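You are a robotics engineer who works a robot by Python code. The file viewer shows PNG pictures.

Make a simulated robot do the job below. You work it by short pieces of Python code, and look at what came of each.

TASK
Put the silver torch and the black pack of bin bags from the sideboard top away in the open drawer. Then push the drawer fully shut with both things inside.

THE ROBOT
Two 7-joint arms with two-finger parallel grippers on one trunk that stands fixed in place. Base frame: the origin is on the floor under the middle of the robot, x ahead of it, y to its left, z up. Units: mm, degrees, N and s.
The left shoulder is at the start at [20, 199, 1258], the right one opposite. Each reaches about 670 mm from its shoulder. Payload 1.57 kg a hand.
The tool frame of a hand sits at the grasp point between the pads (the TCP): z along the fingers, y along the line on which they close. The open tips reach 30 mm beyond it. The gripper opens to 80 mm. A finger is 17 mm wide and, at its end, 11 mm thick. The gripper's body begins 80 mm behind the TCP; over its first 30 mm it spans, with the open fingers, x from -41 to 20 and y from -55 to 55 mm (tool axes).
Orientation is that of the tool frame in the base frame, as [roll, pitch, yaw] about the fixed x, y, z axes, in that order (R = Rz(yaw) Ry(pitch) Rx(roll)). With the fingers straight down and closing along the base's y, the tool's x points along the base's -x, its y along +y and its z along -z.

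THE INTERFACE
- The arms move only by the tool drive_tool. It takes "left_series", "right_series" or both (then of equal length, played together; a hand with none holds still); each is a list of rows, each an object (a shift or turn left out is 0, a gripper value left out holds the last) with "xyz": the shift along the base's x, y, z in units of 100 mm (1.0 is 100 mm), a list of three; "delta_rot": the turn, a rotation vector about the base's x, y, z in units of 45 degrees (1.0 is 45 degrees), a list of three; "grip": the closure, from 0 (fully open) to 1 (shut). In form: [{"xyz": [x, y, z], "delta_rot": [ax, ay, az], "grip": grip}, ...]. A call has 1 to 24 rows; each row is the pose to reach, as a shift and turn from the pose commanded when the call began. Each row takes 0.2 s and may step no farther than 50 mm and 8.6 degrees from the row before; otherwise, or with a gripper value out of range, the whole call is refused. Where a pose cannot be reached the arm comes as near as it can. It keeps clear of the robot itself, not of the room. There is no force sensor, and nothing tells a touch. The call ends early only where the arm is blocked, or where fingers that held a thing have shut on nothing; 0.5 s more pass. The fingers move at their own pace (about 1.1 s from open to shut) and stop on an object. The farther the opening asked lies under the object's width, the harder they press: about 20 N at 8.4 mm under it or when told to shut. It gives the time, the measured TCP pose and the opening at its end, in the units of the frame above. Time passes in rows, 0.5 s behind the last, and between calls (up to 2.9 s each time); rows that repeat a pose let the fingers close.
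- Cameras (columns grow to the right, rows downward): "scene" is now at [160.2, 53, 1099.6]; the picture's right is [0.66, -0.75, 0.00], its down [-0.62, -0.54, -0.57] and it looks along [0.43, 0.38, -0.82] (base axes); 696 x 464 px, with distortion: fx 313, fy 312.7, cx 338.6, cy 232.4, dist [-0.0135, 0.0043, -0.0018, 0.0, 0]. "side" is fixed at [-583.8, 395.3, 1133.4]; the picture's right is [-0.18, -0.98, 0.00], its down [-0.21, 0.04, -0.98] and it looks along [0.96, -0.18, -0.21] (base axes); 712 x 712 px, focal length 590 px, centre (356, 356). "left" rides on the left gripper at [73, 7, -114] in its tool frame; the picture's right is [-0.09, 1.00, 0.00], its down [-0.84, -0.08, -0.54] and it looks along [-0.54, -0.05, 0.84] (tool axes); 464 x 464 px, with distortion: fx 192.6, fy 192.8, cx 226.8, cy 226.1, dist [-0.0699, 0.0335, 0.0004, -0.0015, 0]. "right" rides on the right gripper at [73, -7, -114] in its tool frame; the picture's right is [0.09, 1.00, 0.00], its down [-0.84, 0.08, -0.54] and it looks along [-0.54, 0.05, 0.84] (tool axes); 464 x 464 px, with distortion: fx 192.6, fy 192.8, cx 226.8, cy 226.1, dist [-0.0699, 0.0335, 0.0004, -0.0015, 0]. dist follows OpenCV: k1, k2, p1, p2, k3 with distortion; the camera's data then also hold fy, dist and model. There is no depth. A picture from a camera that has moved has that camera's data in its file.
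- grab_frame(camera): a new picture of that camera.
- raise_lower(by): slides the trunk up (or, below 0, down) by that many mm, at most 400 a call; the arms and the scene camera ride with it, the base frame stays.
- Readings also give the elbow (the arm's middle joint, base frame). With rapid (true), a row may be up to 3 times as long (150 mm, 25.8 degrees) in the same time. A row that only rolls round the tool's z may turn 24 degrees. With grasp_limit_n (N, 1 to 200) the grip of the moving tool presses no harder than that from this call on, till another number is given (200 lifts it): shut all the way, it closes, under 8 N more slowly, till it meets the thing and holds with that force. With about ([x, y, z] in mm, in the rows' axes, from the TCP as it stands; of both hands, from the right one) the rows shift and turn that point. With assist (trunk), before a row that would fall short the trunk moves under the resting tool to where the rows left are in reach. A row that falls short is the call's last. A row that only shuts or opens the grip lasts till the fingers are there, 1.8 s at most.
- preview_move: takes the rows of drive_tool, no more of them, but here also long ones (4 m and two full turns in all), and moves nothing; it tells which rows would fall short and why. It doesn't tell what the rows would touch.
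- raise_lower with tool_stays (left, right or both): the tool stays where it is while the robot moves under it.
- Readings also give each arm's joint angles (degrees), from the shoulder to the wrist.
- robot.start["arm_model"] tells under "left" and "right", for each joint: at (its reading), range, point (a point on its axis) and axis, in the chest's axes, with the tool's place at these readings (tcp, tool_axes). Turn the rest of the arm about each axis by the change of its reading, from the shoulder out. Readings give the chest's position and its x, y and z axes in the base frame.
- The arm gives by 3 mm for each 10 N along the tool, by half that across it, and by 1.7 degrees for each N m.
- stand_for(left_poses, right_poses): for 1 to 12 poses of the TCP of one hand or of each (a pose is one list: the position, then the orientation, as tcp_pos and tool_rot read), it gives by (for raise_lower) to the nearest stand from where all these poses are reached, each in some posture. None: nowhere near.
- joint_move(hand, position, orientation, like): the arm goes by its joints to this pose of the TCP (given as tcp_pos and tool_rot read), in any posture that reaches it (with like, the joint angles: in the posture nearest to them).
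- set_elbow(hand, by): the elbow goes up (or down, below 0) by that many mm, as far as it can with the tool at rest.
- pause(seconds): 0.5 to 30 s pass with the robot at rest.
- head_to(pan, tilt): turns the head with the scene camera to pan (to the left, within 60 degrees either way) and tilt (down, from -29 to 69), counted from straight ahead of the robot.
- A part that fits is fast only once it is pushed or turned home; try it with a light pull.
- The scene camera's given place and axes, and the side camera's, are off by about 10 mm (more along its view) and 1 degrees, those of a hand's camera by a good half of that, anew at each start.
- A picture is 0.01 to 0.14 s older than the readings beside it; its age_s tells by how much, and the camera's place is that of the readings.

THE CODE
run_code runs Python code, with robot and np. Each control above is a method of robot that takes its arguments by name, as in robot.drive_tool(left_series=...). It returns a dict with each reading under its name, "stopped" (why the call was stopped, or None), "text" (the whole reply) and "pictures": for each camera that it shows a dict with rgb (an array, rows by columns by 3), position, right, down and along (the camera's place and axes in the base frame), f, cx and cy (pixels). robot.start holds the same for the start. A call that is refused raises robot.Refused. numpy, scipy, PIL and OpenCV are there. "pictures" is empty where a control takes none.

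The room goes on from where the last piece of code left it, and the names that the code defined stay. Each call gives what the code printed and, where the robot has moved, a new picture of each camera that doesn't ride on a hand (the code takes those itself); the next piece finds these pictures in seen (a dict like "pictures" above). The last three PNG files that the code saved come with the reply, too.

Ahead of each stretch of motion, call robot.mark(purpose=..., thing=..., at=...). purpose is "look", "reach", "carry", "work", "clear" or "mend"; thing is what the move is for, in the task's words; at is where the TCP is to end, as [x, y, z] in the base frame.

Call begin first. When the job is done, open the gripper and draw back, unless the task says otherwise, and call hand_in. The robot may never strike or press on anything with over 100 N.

Request:
begin()

```text
The code runs in /workdir/runs/start0.
clock: 0.0
left_tcp_pos: [225.1, 333.8, 1076.1]
left_tool_rot: [180.0, 0.0, 180.0]
left_opening: 80.0
left_joint angles: [-20.3, 82.3, 32.1, 128.8, 91.6, -103.6, 35.5]
left_elbow: [33.7, 438.2, 1234.3]
right_tcp_pos: [342.6, 67.9, 1049.5]
right_tool_rot: [-179.9, 0.0, -180.0]
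right_opening: 79.9
right_joint angles: [84.5, -9.5, -81.1, 63.8, -99.2, 96.3, -107.6]
right_elbow: [250.0, -134.8, 1241.2]
trunk travel left (down, up): [-633.0, 607.0]
chest position: [1.1, 0.4, 1257.9]
chest axes: [[1.0, 0.0, 0.0], [0.0, 1.0, 0.0], [0.0, 0.0, 1.0]]
head pan, tilt: [41.3, 55.3]
at 0 s; pictures: scene, side
```

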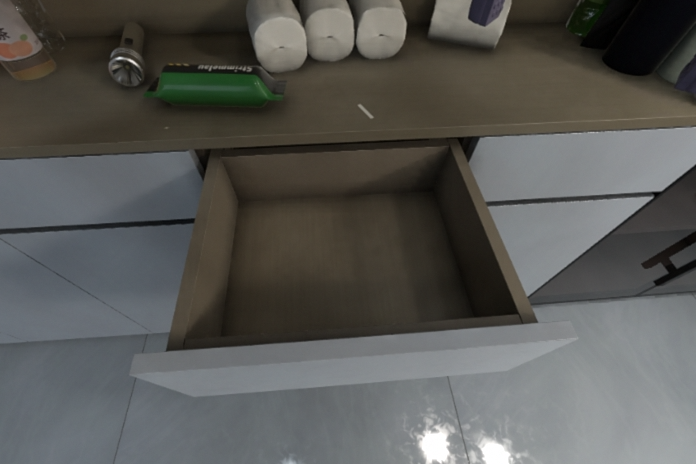

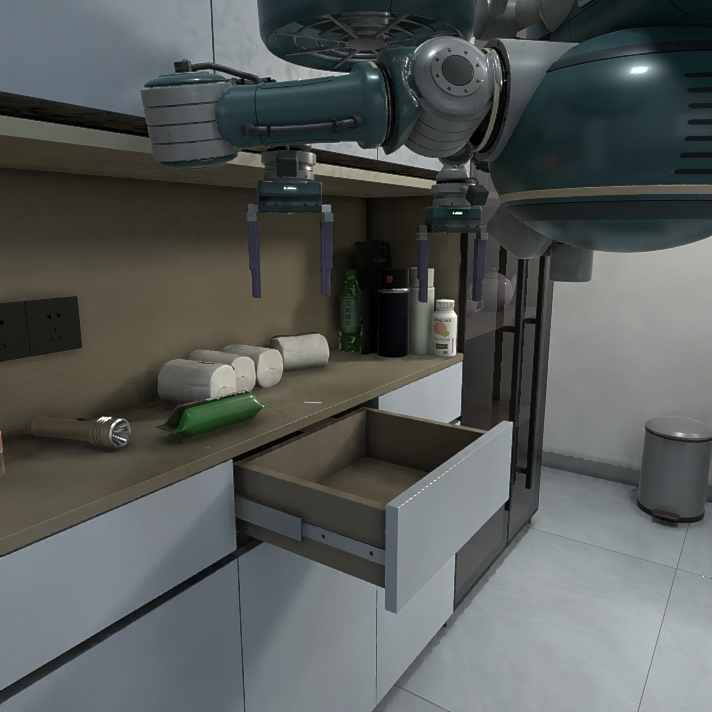

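```python
import cv2, json
from PIL import Image
s=robot.start
print({k:(v if k not in('pictures','text') else '..') for k,v in s.items()})
for c,p in s['pictures'].items():
    print(c,{k:v for k,v in p.items() if k!='rgb'})
def save(p,name,crop=None,sc=2):
    im=p['rgb'] if isinstance(p,dict) else p
    if crop: im=im[crop[1]:crop[3],crop[0]:crop[2]]
    im=cv2.resize(np.ascontiguousarray(im),None,fx=sc,fy=sc,interpolation=cv2.INTER_CUBIC)
    Image.fromarray(im).save(name)
P0=s['pictures']
save(P0['scene'],'a.png',(0,0,348,200),4)
save(P0['side'],'b.png',(0,320,360,520),4)
l=robot.grab_frame(camera='left')
print(l['text'])
L0=l['pictures']['left']
save(L0,'c.png')
```

```text
{'stopped': None, 'text': '..', 'clock': 0.0, 'left_tcp_pos': [225.1, 333.8, 1076.1], 'left_tool_rot': [180.0, 0.0, 180.0], 'left_opening': 80.0, 'left_joint angles': [-20.3, 82.3, 32.1, 128.8, 91.6, -103.6, 35.5], 'left_elbow': [33.7, 438.2, 1234.3], 'right_tcp_pos': [342.6, 67.9, 1049.5], 'right_tool_rot': [-179.9, 0.0, -180.0], 'right_opening': 79.9, 'right_joint angles': [84.5, -9.5, -81.1, 63.8, -99.2, 96.3, -107.6], 'right_elbow': [250.0, -134.8, 1241.2], 'trunk travel left (down, up)': [-633.0, 607.0], 'chest position': [1.1, 0.4, 1257.9], 'chest axes': [[1.0, 0.0, 0.0], [0.0, 1.0, 0.0], [0.0, 0.0, 1.0]], 'head pan, tilt': [41.3, 55.3], 'pictures': '..', 'arm_model': {'left': {'at': [-20.34, 82.31, 32.15, 128.81, 91.63, -103.55, 35.55], 'range': [[-66.0, 170.0], [-23.0, 147.0], [-147.0, 147.0], [2.0, 144.0], [-164.0, 164.0], [-115.0, 115.0], [-172.0, 172.0]], 'point': [[20.0, 137.8, 0.0], [20.0, 198.9, 0.0], [16.7, 270.1, -9.0], [34.5, 437.9, -24.8], [105.4, 419.3, -7.5], [224.1, 334.4, 27.7], [224.1, 334.3, -27.3]], 'axis': [[0.0, -1.0, 0.0], [0.9376, 0.0, -0.3477], [0.0465, -0.991, 0.1254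], [0.2072, -0.1133, -0.9717], [-0.7906, 0.5657, -0.2345], [-0.5819, -0.8133, 0.0], [-0.0001, 0.0001, 1.0]], 'slides': [False, False, False, False, False, False, False], 'tcp': [224.2, 334.3, -182.3], 'tool_axes': [[-1.0, 0.0006, -0.0001], [0.0006, 1.0, -0.0001], [0.0001, -0.0001, -1.0]]}, 'right': {'at': [84.49, -9.52, -81.14, 63.78, -99.25, 96.29, -107.6], 'range': [[-66.0, 170.0], [-23.0, 147.0], [-147.0, 147.0], [2.0, 144.0], [-164.0, 164.0], [-115.0, 115.0], [-172.0, 172.0]], 'point': [[20.0, -137.8, 0.0], [20.0, -198.9, 0.0], [90.4, -187.1, -6.8], [250.9, -133.8, -18.2], [297.0, -74.3, -14.6], [342.2, 67.9, 1.9], [342.2, 67.9, -53.1]], 'axis': [[0.0, -1.0, 0.0], [-0.096, 0.0, -0.9954], [0.9817, 0.1654, -0.0947], [0.1202, -0.1519, 0.9811], [0.3011, 0.9473, 0.1098], [-0.953, 0.3029, -0.0002], [0.0002, 0.0002, -1.0]], 'slides': [False, False, False, False, False, False, False], 'tcp': [342.2, 68.0, -208.1], 'tool_axes': [[-1.0, 0.0005, -0.0002], [0.0005, 1.0, 0.0002], [0.0002, 0.0002, -1.0]]}}}
scene {'position': array([ 160.2,   53. , 1099.6]), 'right': array([ 0.6603, -0.751 ,  0.    ]), 'down': array([-0.6178, -0.5431, -0.5686]), 'along': array([ 0.4271,  0.3755, -0.8226]), 'f': 313.0, 'cx': 338.6, 'cy': 232.4, 'fy': 312.7, 'dist': array([-0.0135,  0.0043, -0.0018,  0.    ,  0.    ]), 'model': 'radial', 'age_s': 0.033}
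right {'position': array([ 271.1,   60.9, 1164.3]), 'right': array([-9.240e-02,  9.957e-01,  1.000e-04]), 'down': array([0.8366, 0.0776, 0.5423]), 'along': array([ 0.54  ,  0.0502, -0.8401]), 'f': 192.6, 'cx': 226.8, 'cy': 226.1, 'fy': 192.8, 'dist': array([-0.0699,  0.0335,  0.0004, -0.0015,  0.    ]), 'model': 'radial', 'age_s': 0.049}
left {'position': array([ 151.2,  340.8, 1189.6]), 'right': array([0.0933, 0.9956, 0.001 ]), 'down': array([ 0.8362, -0.0789,  0.5427]), 'along': array([ 0.5404, -0.0498, -0.8399]), 'f': 192.6, 'cx': 226.8, 'cy': 226.1, 'fy': 192.8, 'dist': array([-0.0699,  0.0335,  0.0004, -0.0015,  0.    ]), 'model': 'radial', 'age_s': 0.046}
side {'position': array([-583.8,  395.3, 1133.4]), 'right': array([-0.1839, -0.9829,  0.    ]), 'down': array([-0.2054,  0.0384, -0.9779]), 'along': array([ 0.9612, -0.1798, -0.209 ]), 'f': 589.6, 'cx': 356.0, 'cy': 356.0, 'age_s': 0.062}
taken
at 0 s; pictures: a.png, b.png, c.png
```

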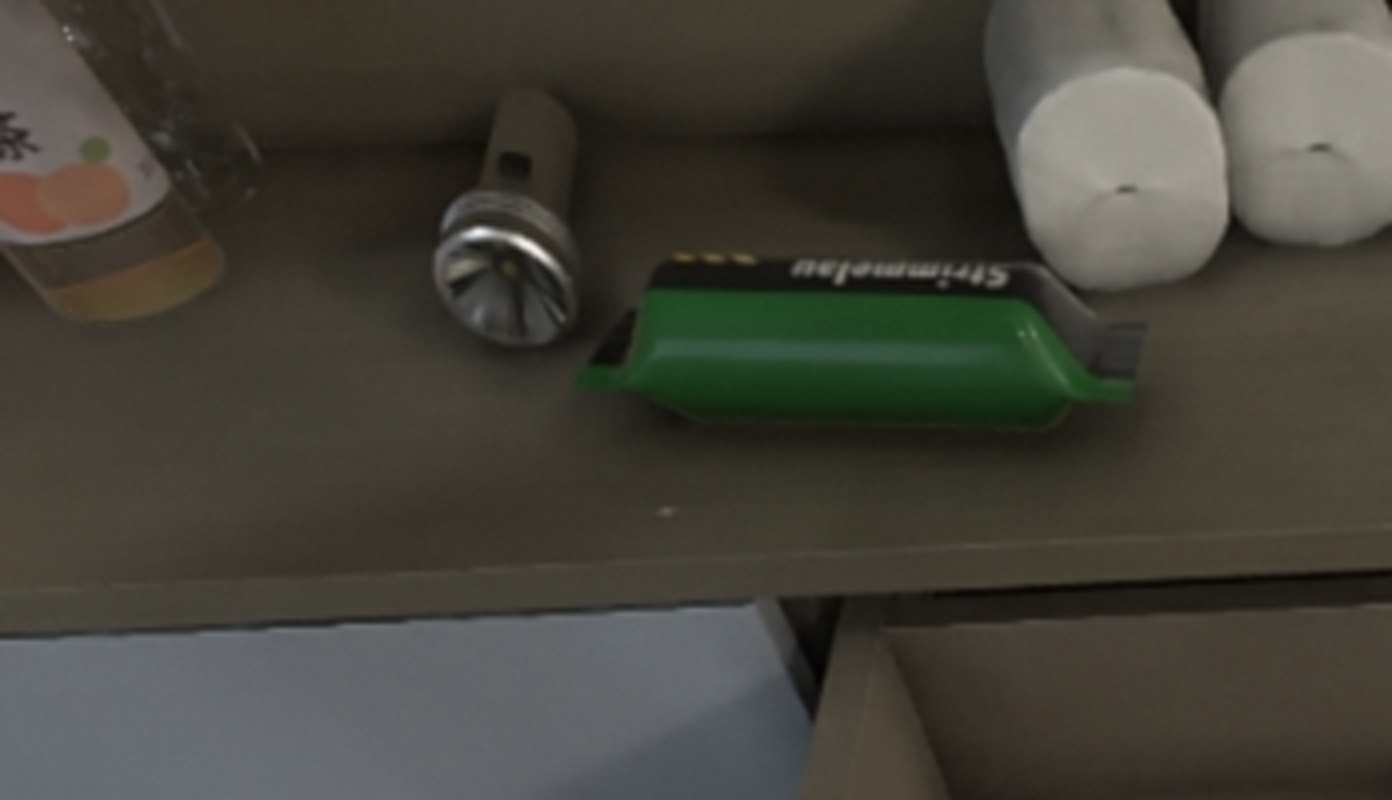

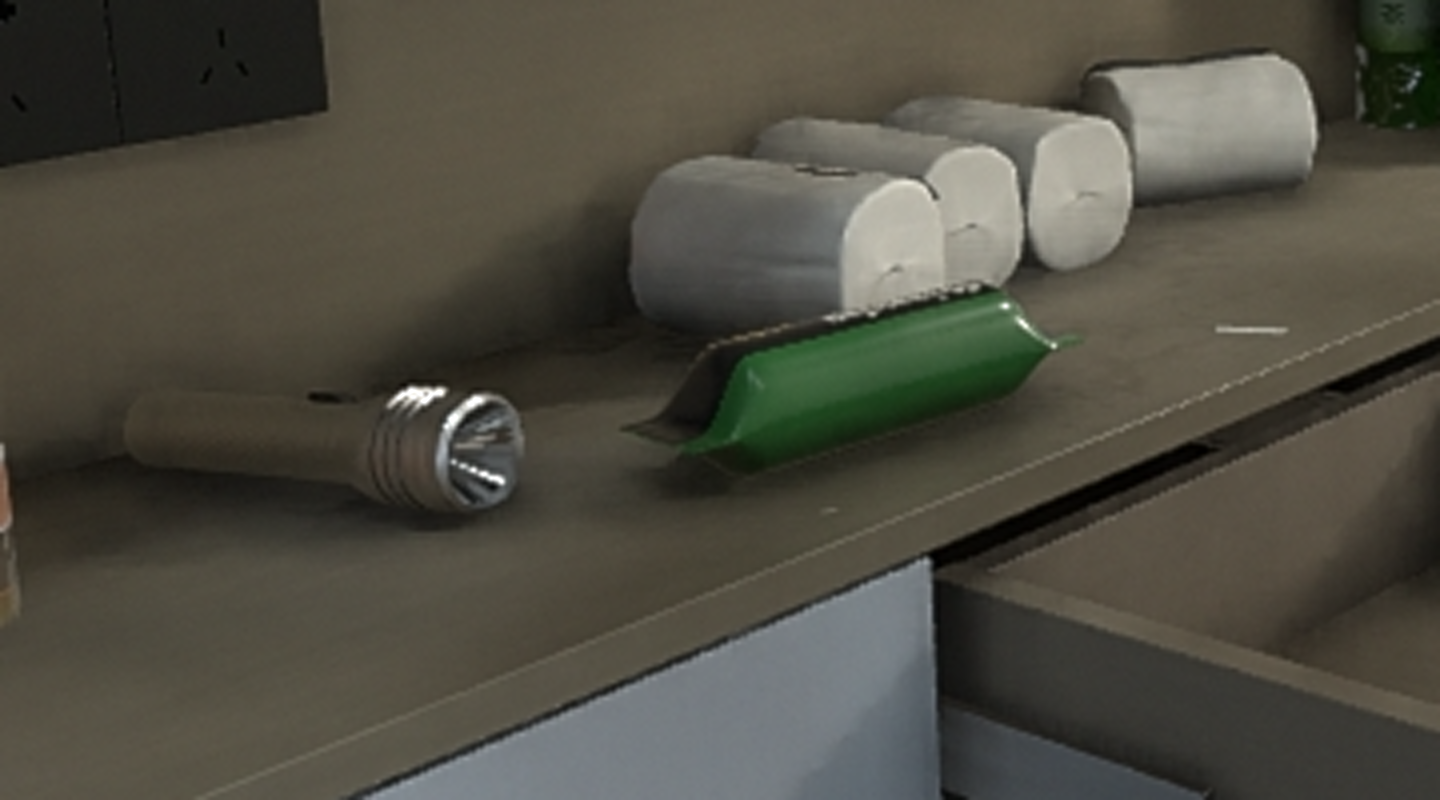

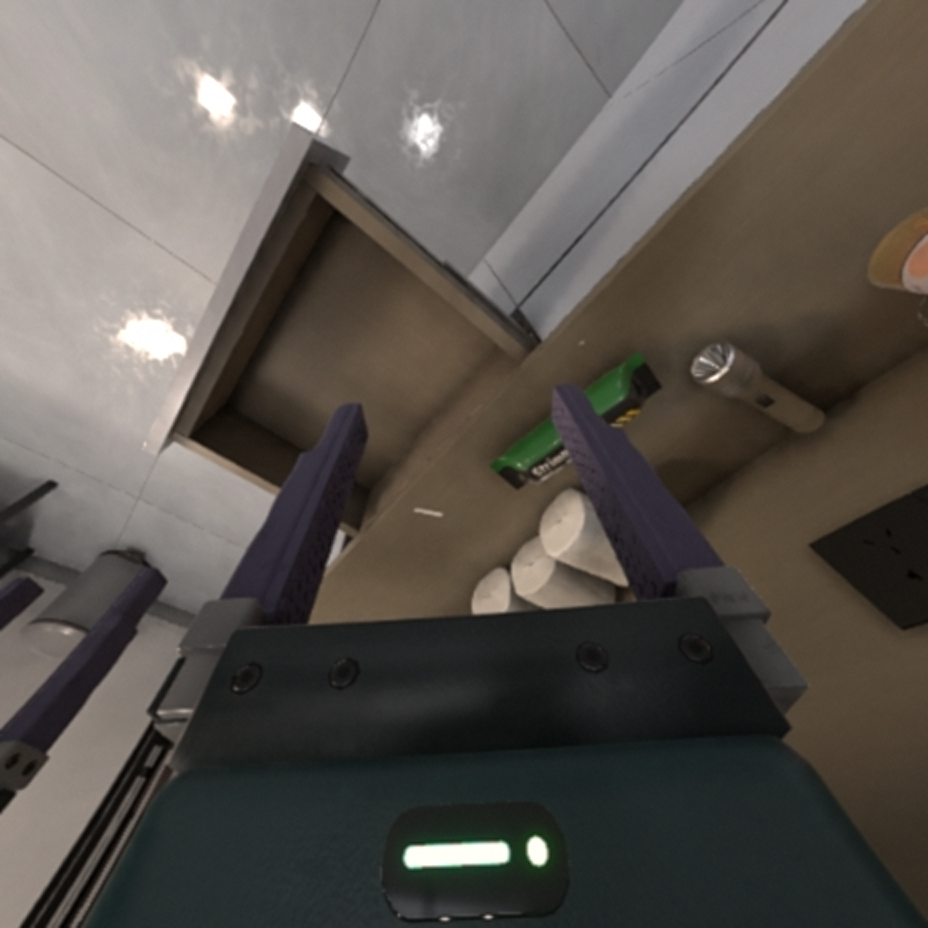

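```python
def ray(p,uv):
    K=np.array([[p['f'],0,p['cx']],[0,p.get('fy',p['f']),p['cy']],[0,0,1.]])
    d=p.get('dist',None)
    d=np.zeros(5) if d is None else np.array(d,float)
    n=cv2.undistortPointsIter(np.array([[uv]],float),K,d,None,None,(3,100,1e-9))[0,0]
    v=np.array(p['right'])*n[0]+np.array(p['down'])*n[1]+np.array(p['along'])
    return np.array(p['position'],float),v/np.linalg.norm(v)
def proj(p,X):
    X=np.atleast_2d(np.array(X,float))-p['position']
    Xc=np.stack([X@p['right'],X@p['down'],X@p['along']],1)
    K=np.array([[p['f'],0,p['cx']],[0,p.get('fy',p['f']),p['cy']],[0,0,1.]])
    d=p.get('dist',None); d=np.zeros(5) if d is None else np.array(d,float)
    return cv2.projectPoints(Xc,np.zeros(3),np.zeros(3),K,d)[0][:,0]
def tri(obs):
    A=np.zeros((3,3));b=np.zeros(3);rs=[]
    for p,uv in obs:
        o,v=ray(p,uv);M=np.eye(3)-np.outer(v,v);A+=M;b+=M@o;rs.append((o,M))
    X=np.linalg.solve(A,b)
    return X.round(1),[round(float(np.linalg.norm(M@(X-o))),1) for o,M in rs]
def onz(p,uv,z):
    o,v=ray(p,uv);return (o+v*(z-o[2])/v[2]).round(1)
S,D,Lc,Rc=P0['scene'],P0['side'],L0,P0['right']
print('torch face',tri([(S,(126,71.5)),(D,(120.5,433)),(Lc,(356,181.5))]))
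print('torch switch',tri([(S,(128.5,41)),(D,(83,419)),(Lc,(382.5,200))]))
print('dot',tri([(S,(166.5,127.7)),(D,(207,447.5)),(Lc,(291,171.5))]))
print('stick',tri([(S,(365.7,111)),(D,(313,402.3)),(Lc,(214,256.3))]))
print('pack L front',tri([(S,(144,95)),(D,(170,432.3)),(Lc,(320,176.5))]))
print('pack R front',tri([(S,(283,100)),(D,(270,405)),(Lc,(245.5,232.5))]))
print('drawer front top left outer',tri([(S,(130,375)),(D,(397,506)),(Lc,(146.5,61.5))]))
print('drawer front top right outer',tri([(S,(579,337)),(D,(513,423)),(Lc,(71.5,223))]))
save(S,'a.png',None,2); save(D,'b.png',(200,380,560,640),4); save(Rc,'c.png')
```

```text
torch face (array([294. , 582.3, 847.6]), [11.3, 7.5, 7.8])
torch switch (array([334.5, 641.6, 858.2]), [11.6, 6.7, 9.4])
dot (array([272.8, 460. , 824.1]), [9.3, 7.0, 5.4])
stick (array([476.8, 280.6, 824.5]), [10.0, 7.1, 3.5])
pack L front (array([280. , 510.1, 847.7]), [9.7, 6.5, 7.2])
pack R front (array([396.5, 361.9, 846.5]), [9.4, 5.9, 4.3])
drawer front top left outer (array([ 77.8, 222. , 799.1]), [4.8, 3.9, 3.1])
drawer front top right outer (array([367.5, -67.5, 794.1]), [11.1, 5.2, 6.7])
at 0 s; pictures: a.png, b.png, c.png
```

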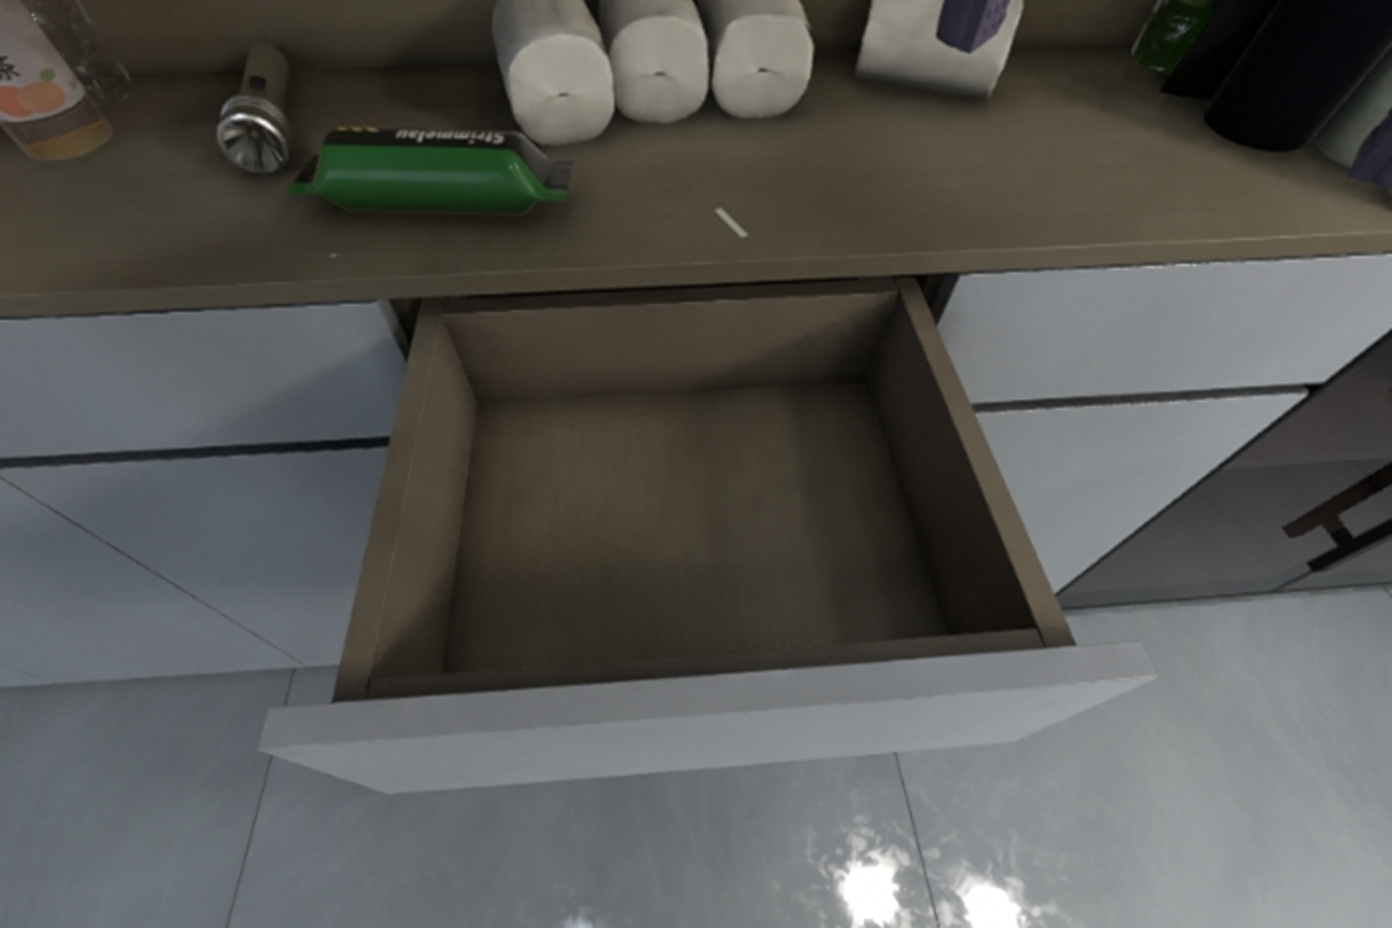

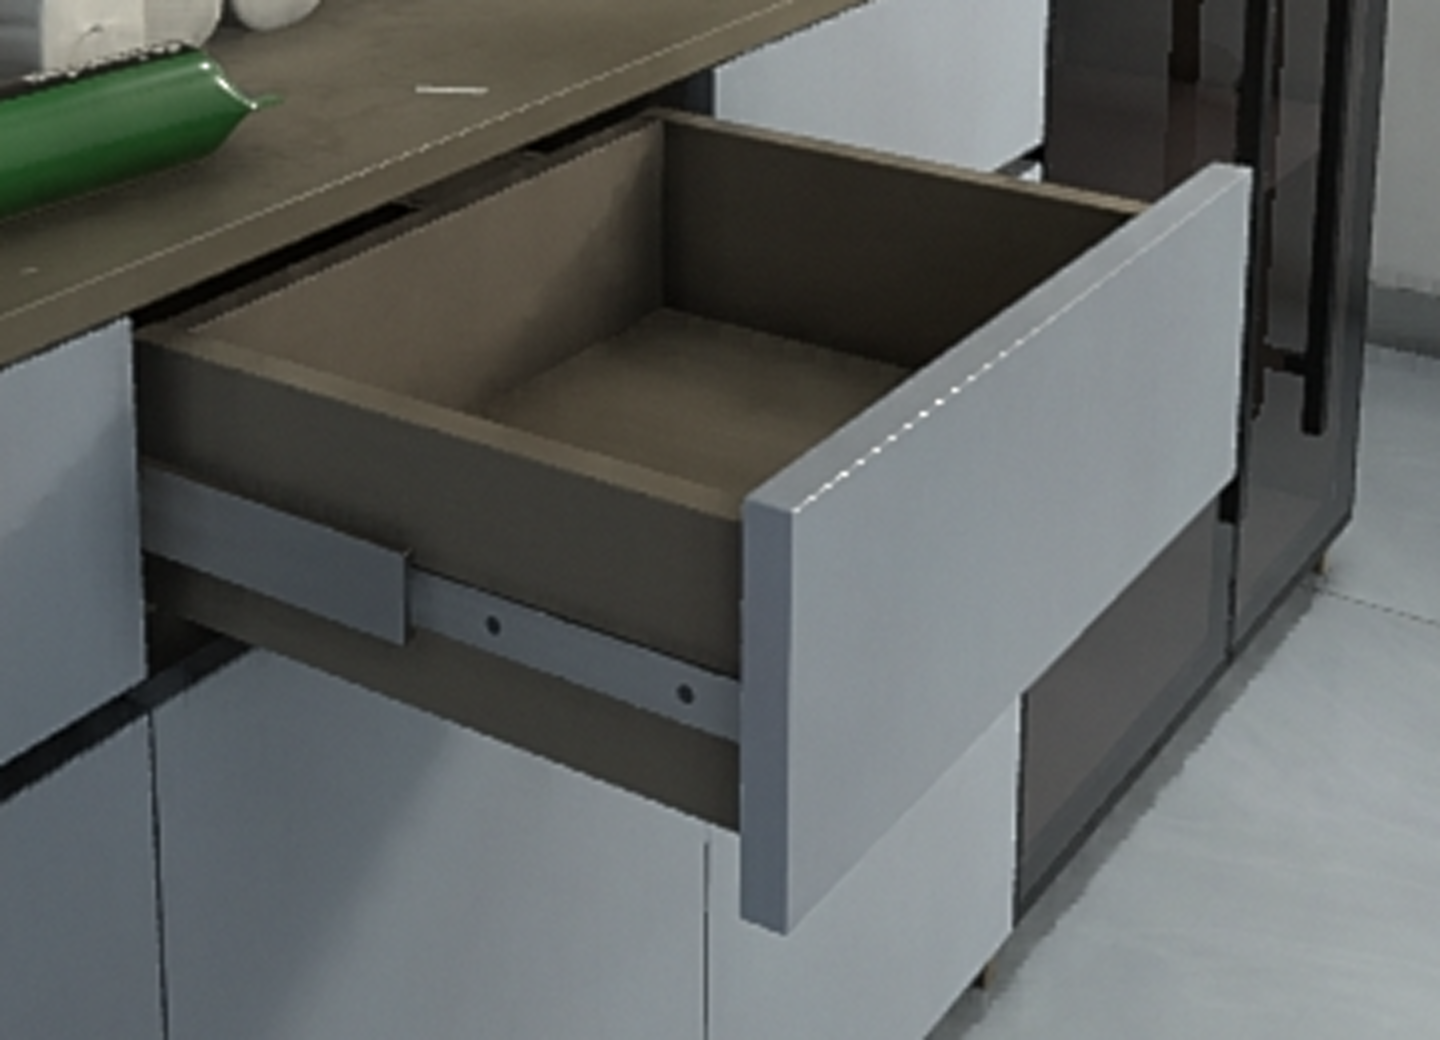

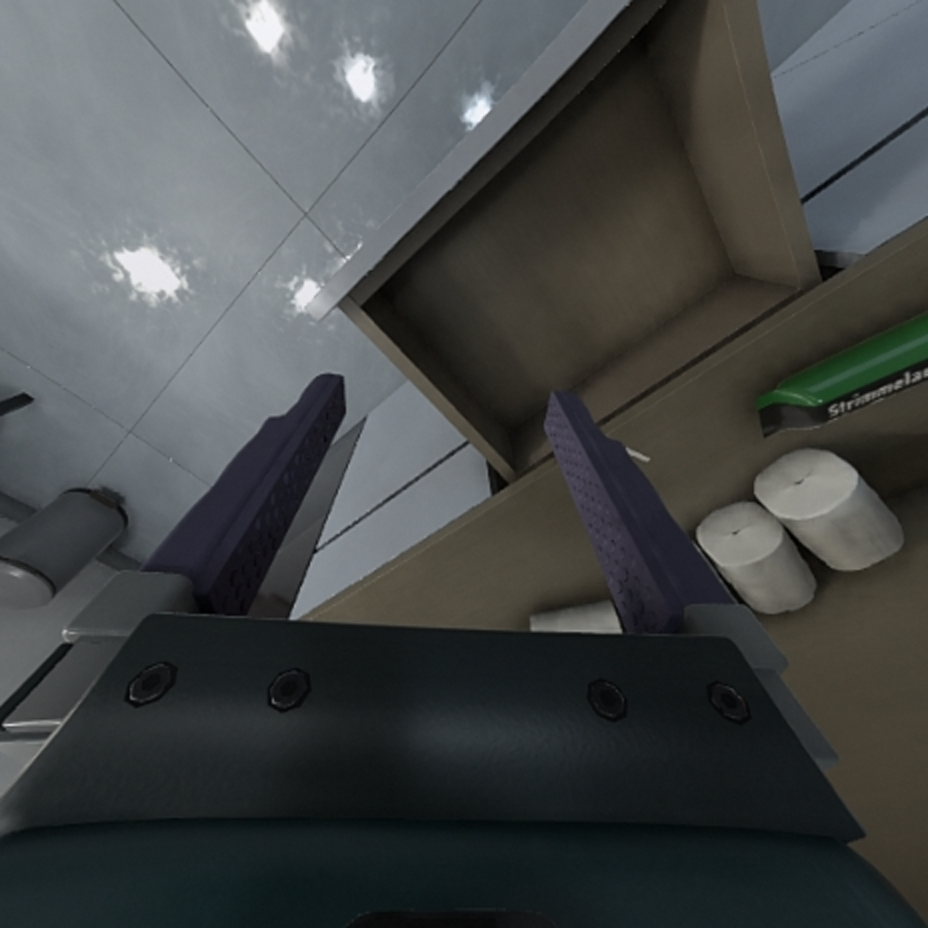

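```python
def grid(p,name,crop,sc=4,step=20,gain=1.0):
    im=p['rgb'][crop[1]:crop[3],crop[0]:crop[2]]
    im=(255*(im/255.)**(1/gain)).astype(np.uint8)
    im=cv2.resize(np.ascontiguousarray(im),None,fx=sc,fy=sc,interpolation=cv2.INTER_CUBIC)
    for x in range((crop[0]//step+1)*step,crop[2],step):
        X=int((x-crop[0]+.5)*sc); cv2.line(im,(X,0),(X,8),(255,255,0),1); cv2.putText(im,str(x),(X-12,20),0,0.4,(255,255,0))
        for y in range((crop[1]//step+1)*step,crop[3],step):
            cv2.circle(im,(X,int((y-crop[1]+.5)*sc)),1,(255,255,0),-1)
    for y in range((crop[1]//step+1)*step,crop[3],step):
        Y=int((y-crop[1]+.5)*sc); cv2.putText(im,str(y),(2,Y+4),0,0.4,(255,255,0))
    Image.fromarray(im).save(name)
grid(Lc,'a.png',(200,130,464,320),5,gain=1.3)
grid(Lc,'b.png',(50,40,290,300),4,gain=1.3)
grid(D,'c.png',(0,60,560,440),2.5,gain=1.5,step=40)
```

```text
at 0 s; pictures: a.png, b.png, c.png
```

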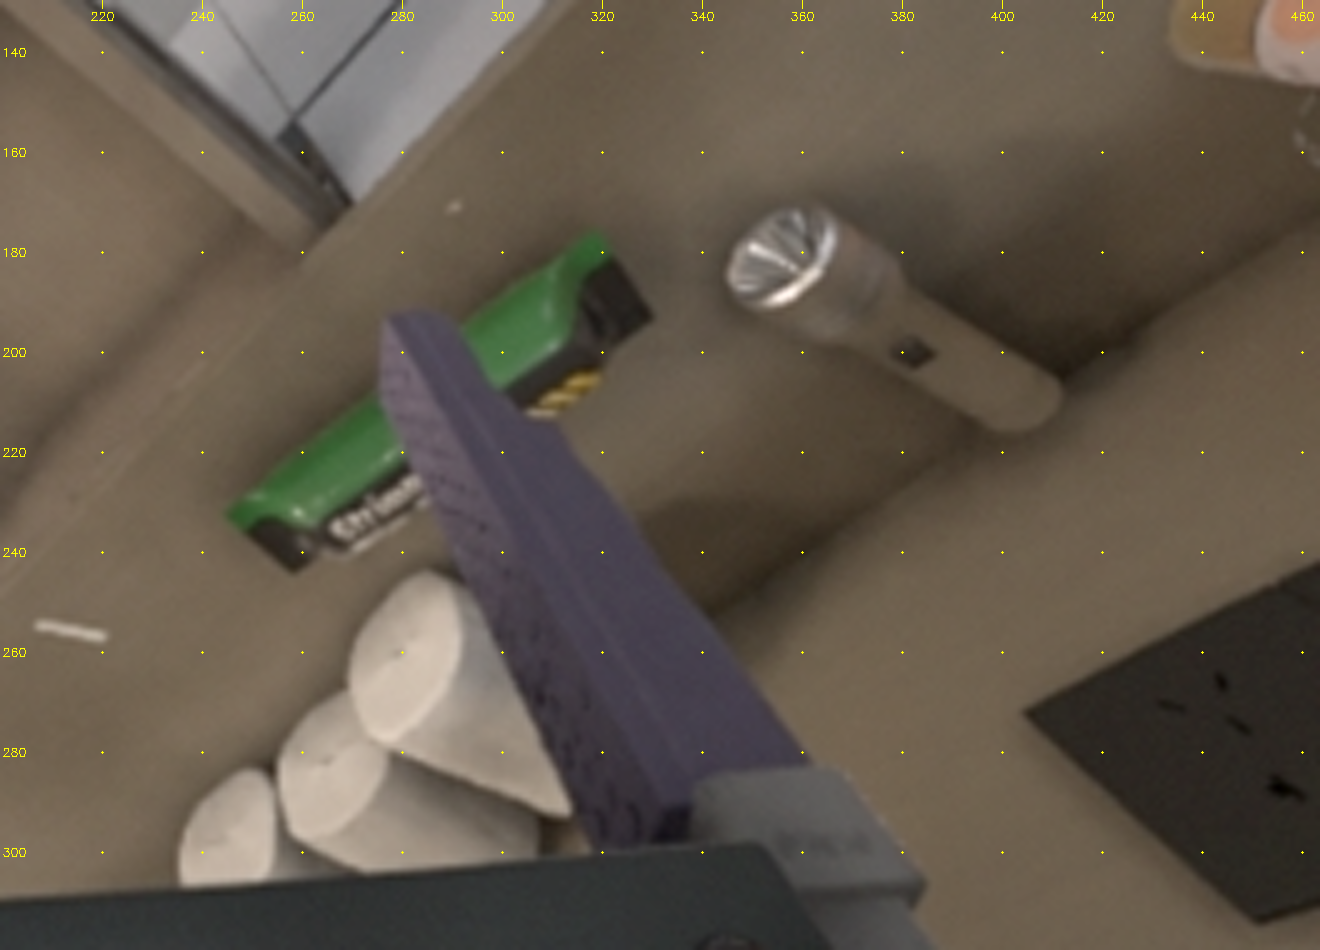

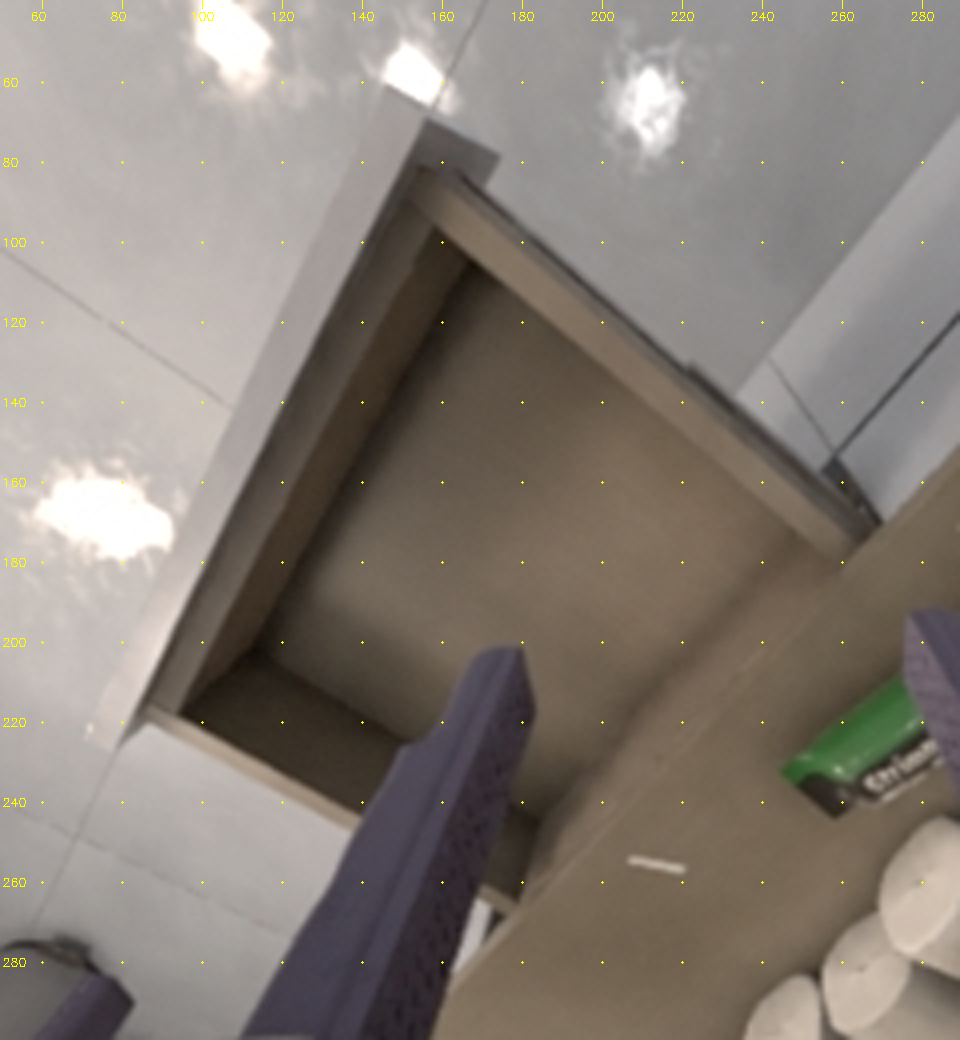

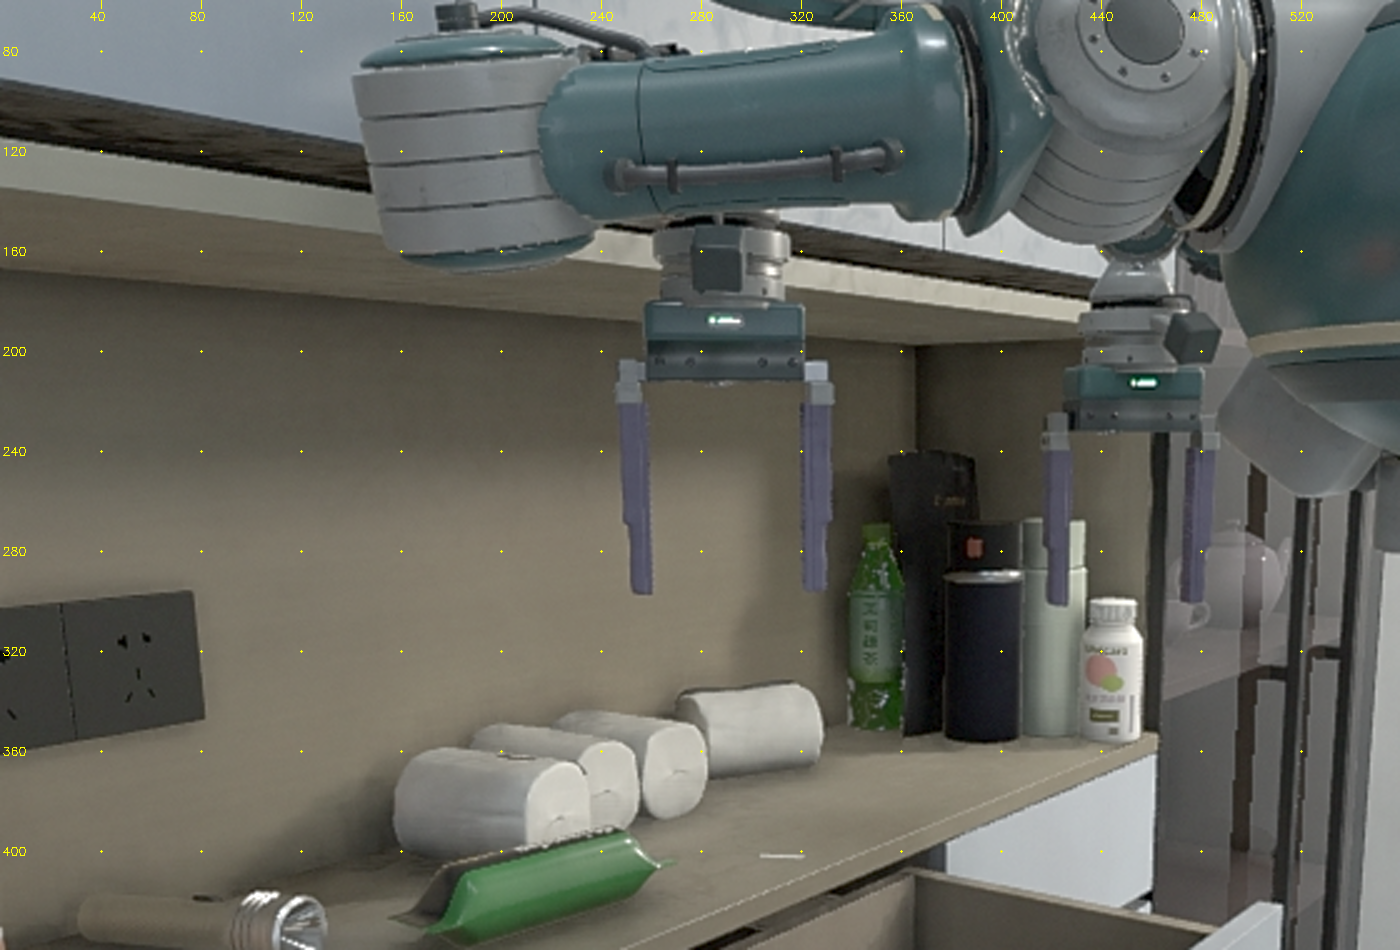

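```python
grid(S,'a.png',(90,10,400,220),4.5,gain=1.5)
grid(S,'b.png',(380,100,620,400),4,gain=1.5)
grid(Rc,'c.png',(140,0,464,300),4,gain=1.5)
```

```text
at 0 s; pictures: a.png, b.png, c.png
```

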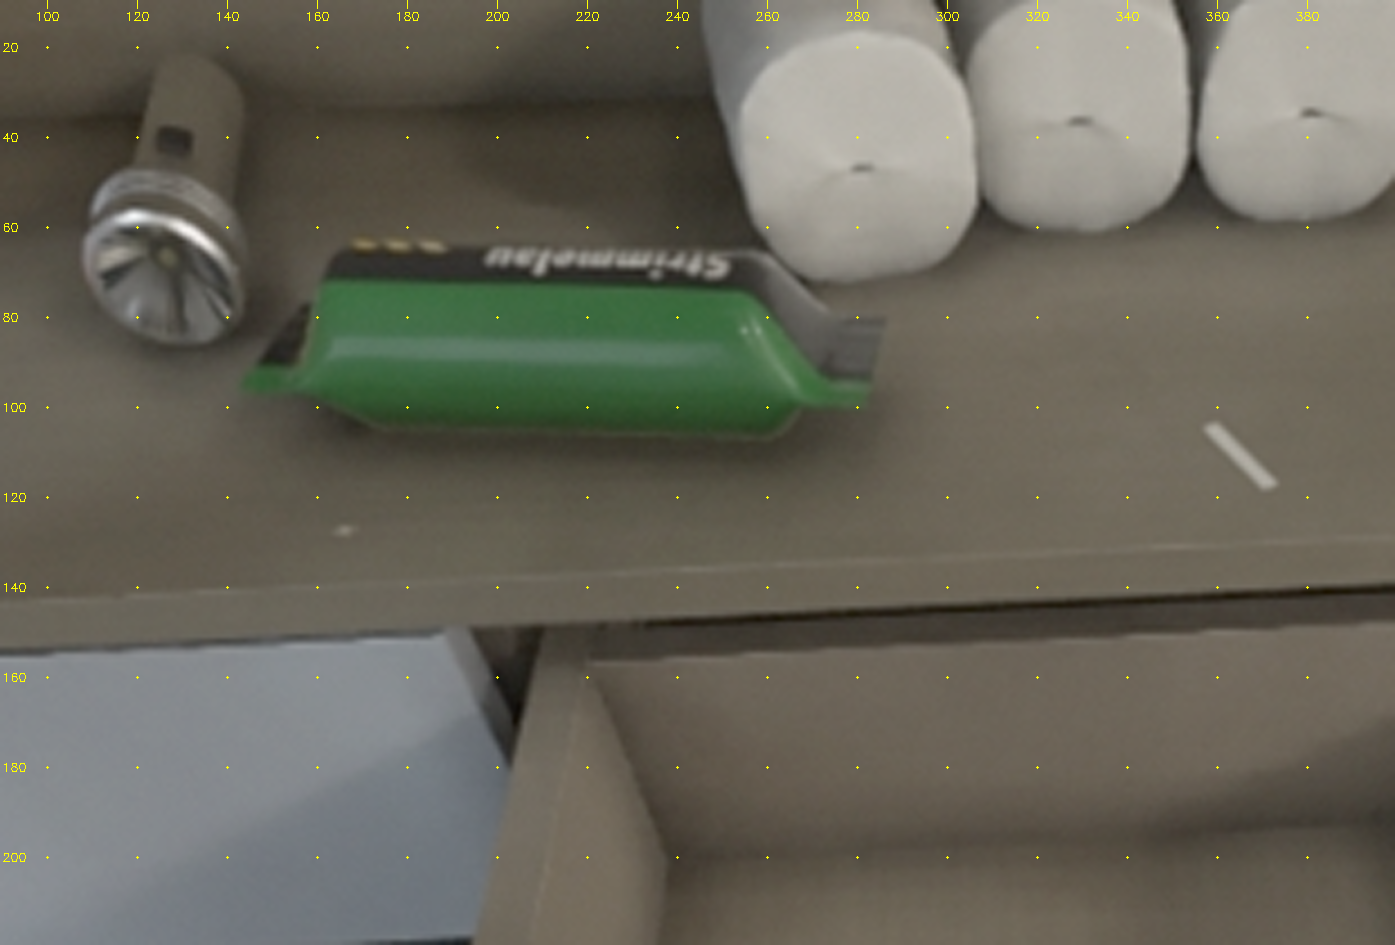

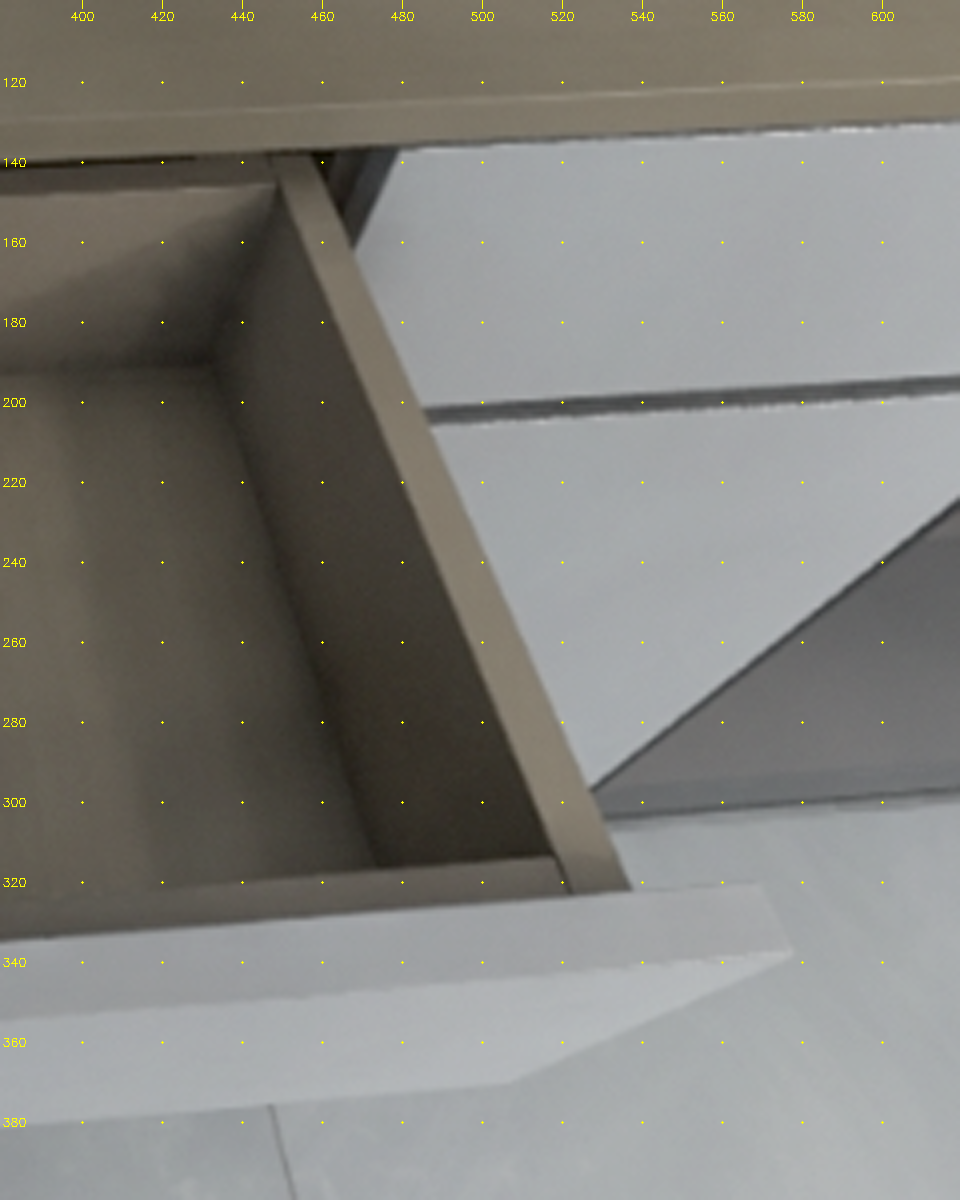

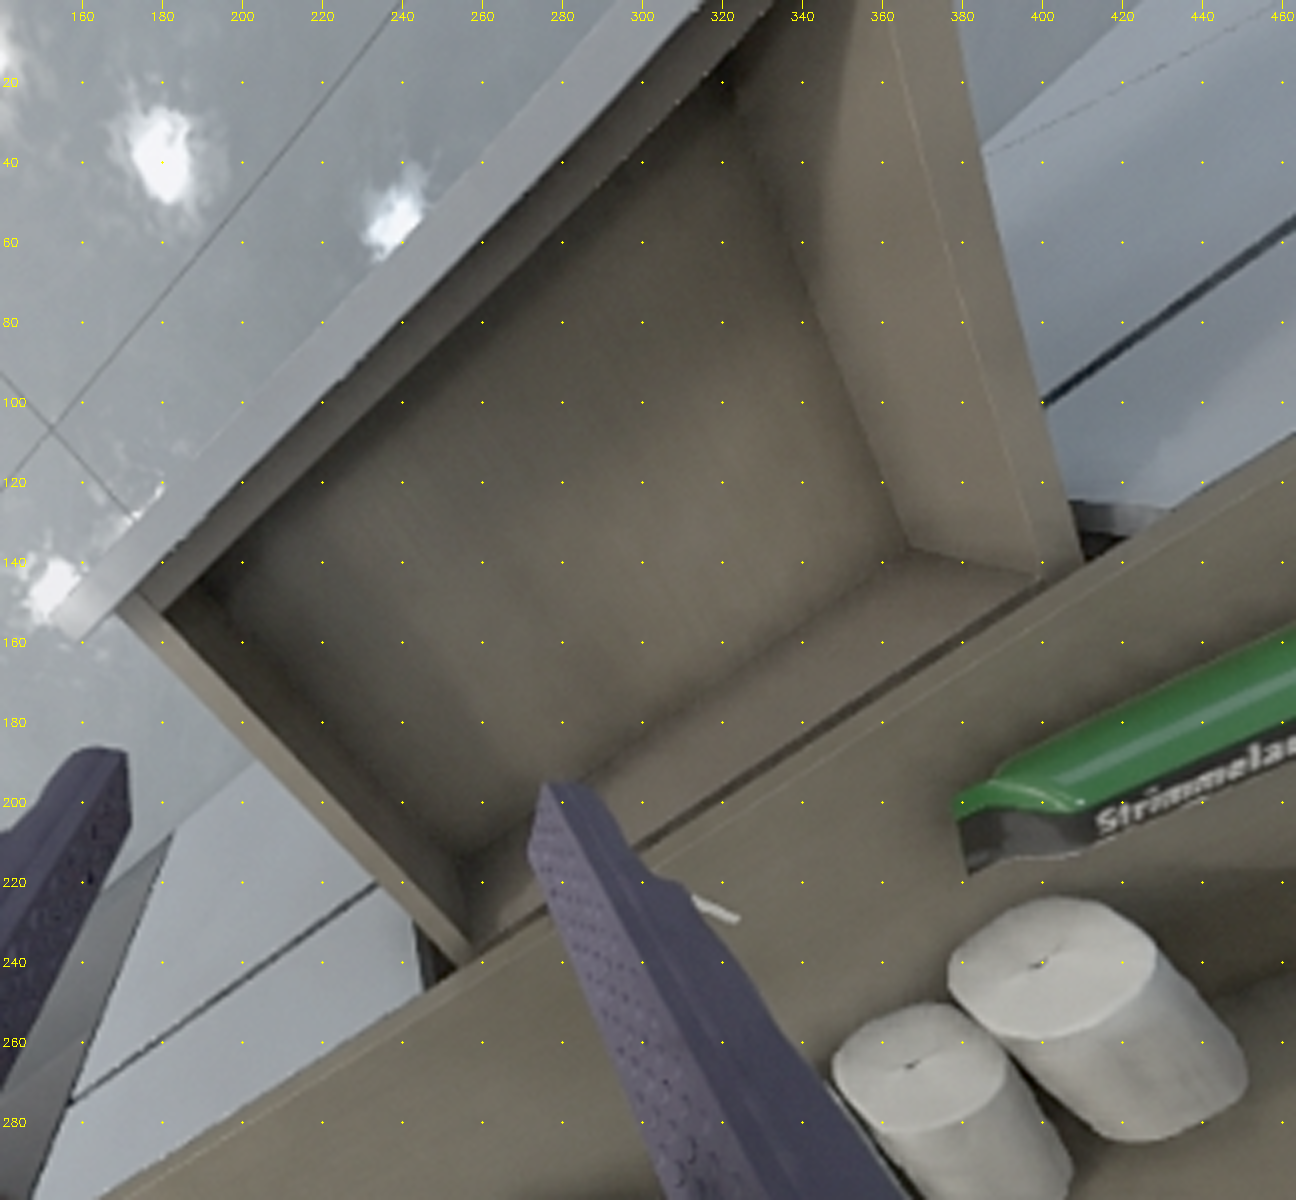

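```python
from scipy.spatial.transform import Rotation as Ro
from scipy.optimize import least_squares
def adj(p,d):
    q=dict(p);R=Ro.from_rotvec(np.radians(d[3:])).as_matrix()
    q['position']=np.array(p['position'])+d[:3]
    for k in('right','down','along'):q[k]=R@np.array(p[k])
    return q
cams={'S':S,'D':D,'L':Lc,'R':Rc}
obs={
'dot':{'S':(166,127.3),'D':(206.8,447.2),'L':(290.4,170.8)},
'stick_far':{'S':(358.7,104.2),'D':(303.8,401.7),'L':(220.6,257),'R':(323.8,229.3)},
'stick_near':{'S':(372,117.7),'D':(321.2,402.2),'L':(206.8,254.6)},
'switch':{'S':(128,40.8),'D':(82.7,419),'L':(382,200)},
'face':{'S':(125.3,71.3),'D':(120.3,432.8),'L':(355.9,181.2)},
'packLf':{'S':(143.2,95.8),'D':(169.7,432.2),'L':(319.6,175.7)},
'packLb':{'D':(155,426.7),'L':(330.3,193)},
'packRf':{'S':(282.5,100),'D':(270.3,404.3),'L':(244.7,232.6),'R':(377.3,198.3)},
'packRb':{'S':(286.3,80.2),'L':(258.3,244.3),'R':(381.5,218.2)},
'roll1':{'S':(281.3,46.7),'D':(223,387),'L':(280,260.5),'R':(399.3,240.5)},
'roll2':{'S':(329.5,36.4),'D':(241.3,376.5),'L':(264.5,282),'R':(367,265.7)},
'roll3':{'S':(380.7,34.5),'D':(271,368.3),'L':(244.5,297.5)},
'fTLo':{'S':(129.3,374.7),'D':(397.5,507.5),'L':(146,60.8)},
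'fTLi':{'S':(134.3,354.7),'D':(386,504.2),'L':(156.6,68.8)},
'fTRo':{'S':(577.8,337.3),'D':(512.3,422),'L':(70.5,223)},
'fTRi':{'S':(569,320.3),'D':(503,420.5),'L':(78.5,227),'R':(159,160.5)},
'fBLo':{'S':(194,396.5),'D':(396,613.3)},
'fBRo':{'S':(507,370),'D':(508.5,498.5)},
'fBLi':{'D':(385,609),'L':(174.5,78.5)},
'bTL':{'S':(220.3,156.5),'D':(246.5,462.5),'R':(398.5,143.8)},
'bTR':{'S':(448.7,145.2),'D':(365.3,409.5)},
'bBR':{'S':(432.5,190.5),'D':(365.7,456),'R':(255,213.5)},
'bBL':{'S':(238,200.5),'R':(367,136.3)},
'iTR':{'S':(518,313.3),'L':(94.7,218.5),'R':(180,152.3)},
'iBR':{'L':(114,202),'R':(191,144.5)},
'iBL':{'L':(169,105),'R':(320,20)},
'sockBR':{'D':(81.5,347),'L':(404.3,272)},
'sockTR':{'D':(76.5,295.5),'L':(451.5,314.3)},
'nTL':{'S':(188,150.3),'D':(232.3,459)},
}
known=[('D',(225.1,379.3,1046.1),(256.3,297),1),('D',(225.1,288.3,1046.1),(325.8,296),1),('D',(342.6,113.4,1019.5),(423,301.5),1),('D',(342.6,22.4,1019.5),(476.8,300.5),1),
('L',(225.1-7,373.8,1046.1),(277.3,192.5),2),('L',(225.1-7,293.8,1046.1),(180,201.3),2),
('R',(342.6-7,107.9,1019.5),(276,195.3),2),('R',(342.6-7,27.9,1019.5),(171,187.5),2)]
for c,X,uv,_ in known: print(c,proj(cams[c],X).round(1),uv)
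names=list(obs)
X0=np.array([tri([(cams[c],uv) for c,uv in obs[n].items()])[0] for n in names])
def res(x):
    cs={c:adj(cams[c],x[6*i:6*i+6]) for i,c in enumerate(cams)}
    X=x[24:].reshape(-1,3);r=[]
    for n,P in zip(names,X):
        for c,uv in obs[n].items(): r+=list((proj(cs[c],P)[0]-uv)/0.7)
    for c,P,uv,sg in known: r+=list((proj(cs[c],P)[0]-uv)/sg)
    for i,c in enumerate(cams):
        k=1 if c in'SD' else .55
        r+=list(x[6*i:6*i+3]/(8*k))+list(x[6*i+3:6*i+6]/(.8*k))
    g=dict(zip(names,X))
    r+=[(g['dot'][2]-g['stick_far'][2])/1,(g['fTLo'][2]-g['fTRo'][2])/1,(g['fTLo'][2]-g['nTL'][2])/2,(g['bTL'][2]-g['iTR'][2])/2]
    return np.array(r)
sol=least_squares(res,np.r_[np.zeros(24),X0.ravel()],loss='soft_l1')
print(sol.x[:24].reshape(4,6).round(2),np.sqrt(np.mean(sol.fun**2)))
C={c:adj(cams[c],sol.x[6*i:6*i+6]) for i,c in enumerate(cams)}
G=dict(zip(names,sol.x[24:].reshape(-1,3)))
d=G['fTRo']-G['fTLo'];print('ang',np.degrees(np.arctan2(d[1],d[0])))
U=np.array([d[0],d[1],0]);U/=np.linalg.norm(U);W=np.array([-U[1],U[0],0]);Z=np.array([0,0,1.])
def uw(X):return np.array([X@U,X@W,X[2]]).round(1)
def xy(u,w,z):return u*U+w*W+z*Z
for n in names:print(n,G[n].round(1),uw(G[n]))
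```

```text
D [[257.8 295.9]] (256.3, 297)
D [[324.5 294.6]] (325.8, 296)
D [[421.2 301.2]] (423, 301.5)
D [[473.9 300. ]] (476.8, 300.5)
L [[274.8 195.8]] (277.3, 192.5)
L [[177.7 204.1]] (180, 201.3)
R [[276.  200.9]] (276, 195.3)
R [[178.7 192.5]] (171, 187.5)
[[-2.740e+00  3.700e-01 -1.040e+01 -5.300e-01  1.000e-01 -6.600e-01]
 [ 1.447e+01 -4.360e+00 -2.600e-01 -1.000e-01  4.000e-02  1.900e-01]
 [ 0.000e+00 -2.230e+00  6.090e+00  4.500e-01  1.000e-02  2.900e-01]
 [ 5.870e+00  3.110e+00 -3.230e+00  3.600e-01  7.000e-02 -4.300e-01]] 0.5581071992960615
ang -44.81626226016194
dot [274.6 457.9 820.5] [-128.   518.4  820.5]
stick_far [486.2 295.5 820.3] [136.6 552.3 820.3]
stick_near [474.6 262.7 819.9] [151.5 520.9 819.9]
switch [338.8 641.7 853.5] [-211.9  693.9  853.5]
face [296.6 581.3 843.8] [-199.3  621.4  843.8]
packLf [282.2 509.  842.4] [-158.6  559.9  842.4]
packLb [319.  535.8 842.1] [-151.4  604.9  842.1]
packRf [398.7 359.3 842.8] [ 29.6 535.9 842.8]
packRb [437.5 390.8 841.2] [ 34.8 585.6 841.2]
roll1 [477.6 440.4 857.7] [ 28.4 649.  857.7]
roll2 [551.2 408.  857.1] [103.4 677.9 857.1]
roll3 [606.8 350.1 858.3] [183.7 676.1 858.3]
fTLo [ 78.7 219.2 800.3] [-98.7 211.  800.3]
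fTLi [ 90.  231.6 799.8] [-99.4 227.7 799.8]
fTRo [362.  -62.3 800.5] [300.7 211.  800.5]
fTRi [374.7 -51.  799.2] [301.8 227.9 799.2]
fBLo [ 78.4 219.1 653.8] [-98.8 210.7 653.8]
fBRo [362.4 -63.8 653.7] [302.  210.1 653.7]
fBLi [ 88.9 230.7 654.2] [-99.6 226.3 654.2]
bTL [307.8 402.1 779.2] [-65.  502.2 779.2]
bTR [542.4 167.2 780.8] [266.9 500.9 780.8]
bBR [539.4 166.5 683.5] [265.3 498.3 683.5]
bBL [307.1 401.6 682.9] [-65.2 501.4 682.9]
iTR [363.  -15.6 778.8] [268.5 244.8 778.8]
iBR [363.3  -8.9 686.9] [264.  249.7 686.9]
iBL [140.  216.3 702.8] [-53.1 252.1 702.8]
sockBR [453.3 664.1 942.5] [-146.6  790.6  942.5]
sockTR [ 453.8  664.5 1028. ] [-146.4  791.2 1028. ]
nTL [275.8 422.4 799.9] [-102.1  494.   799.9]
at 0 s; pictures: none, as the robot has not moved
```

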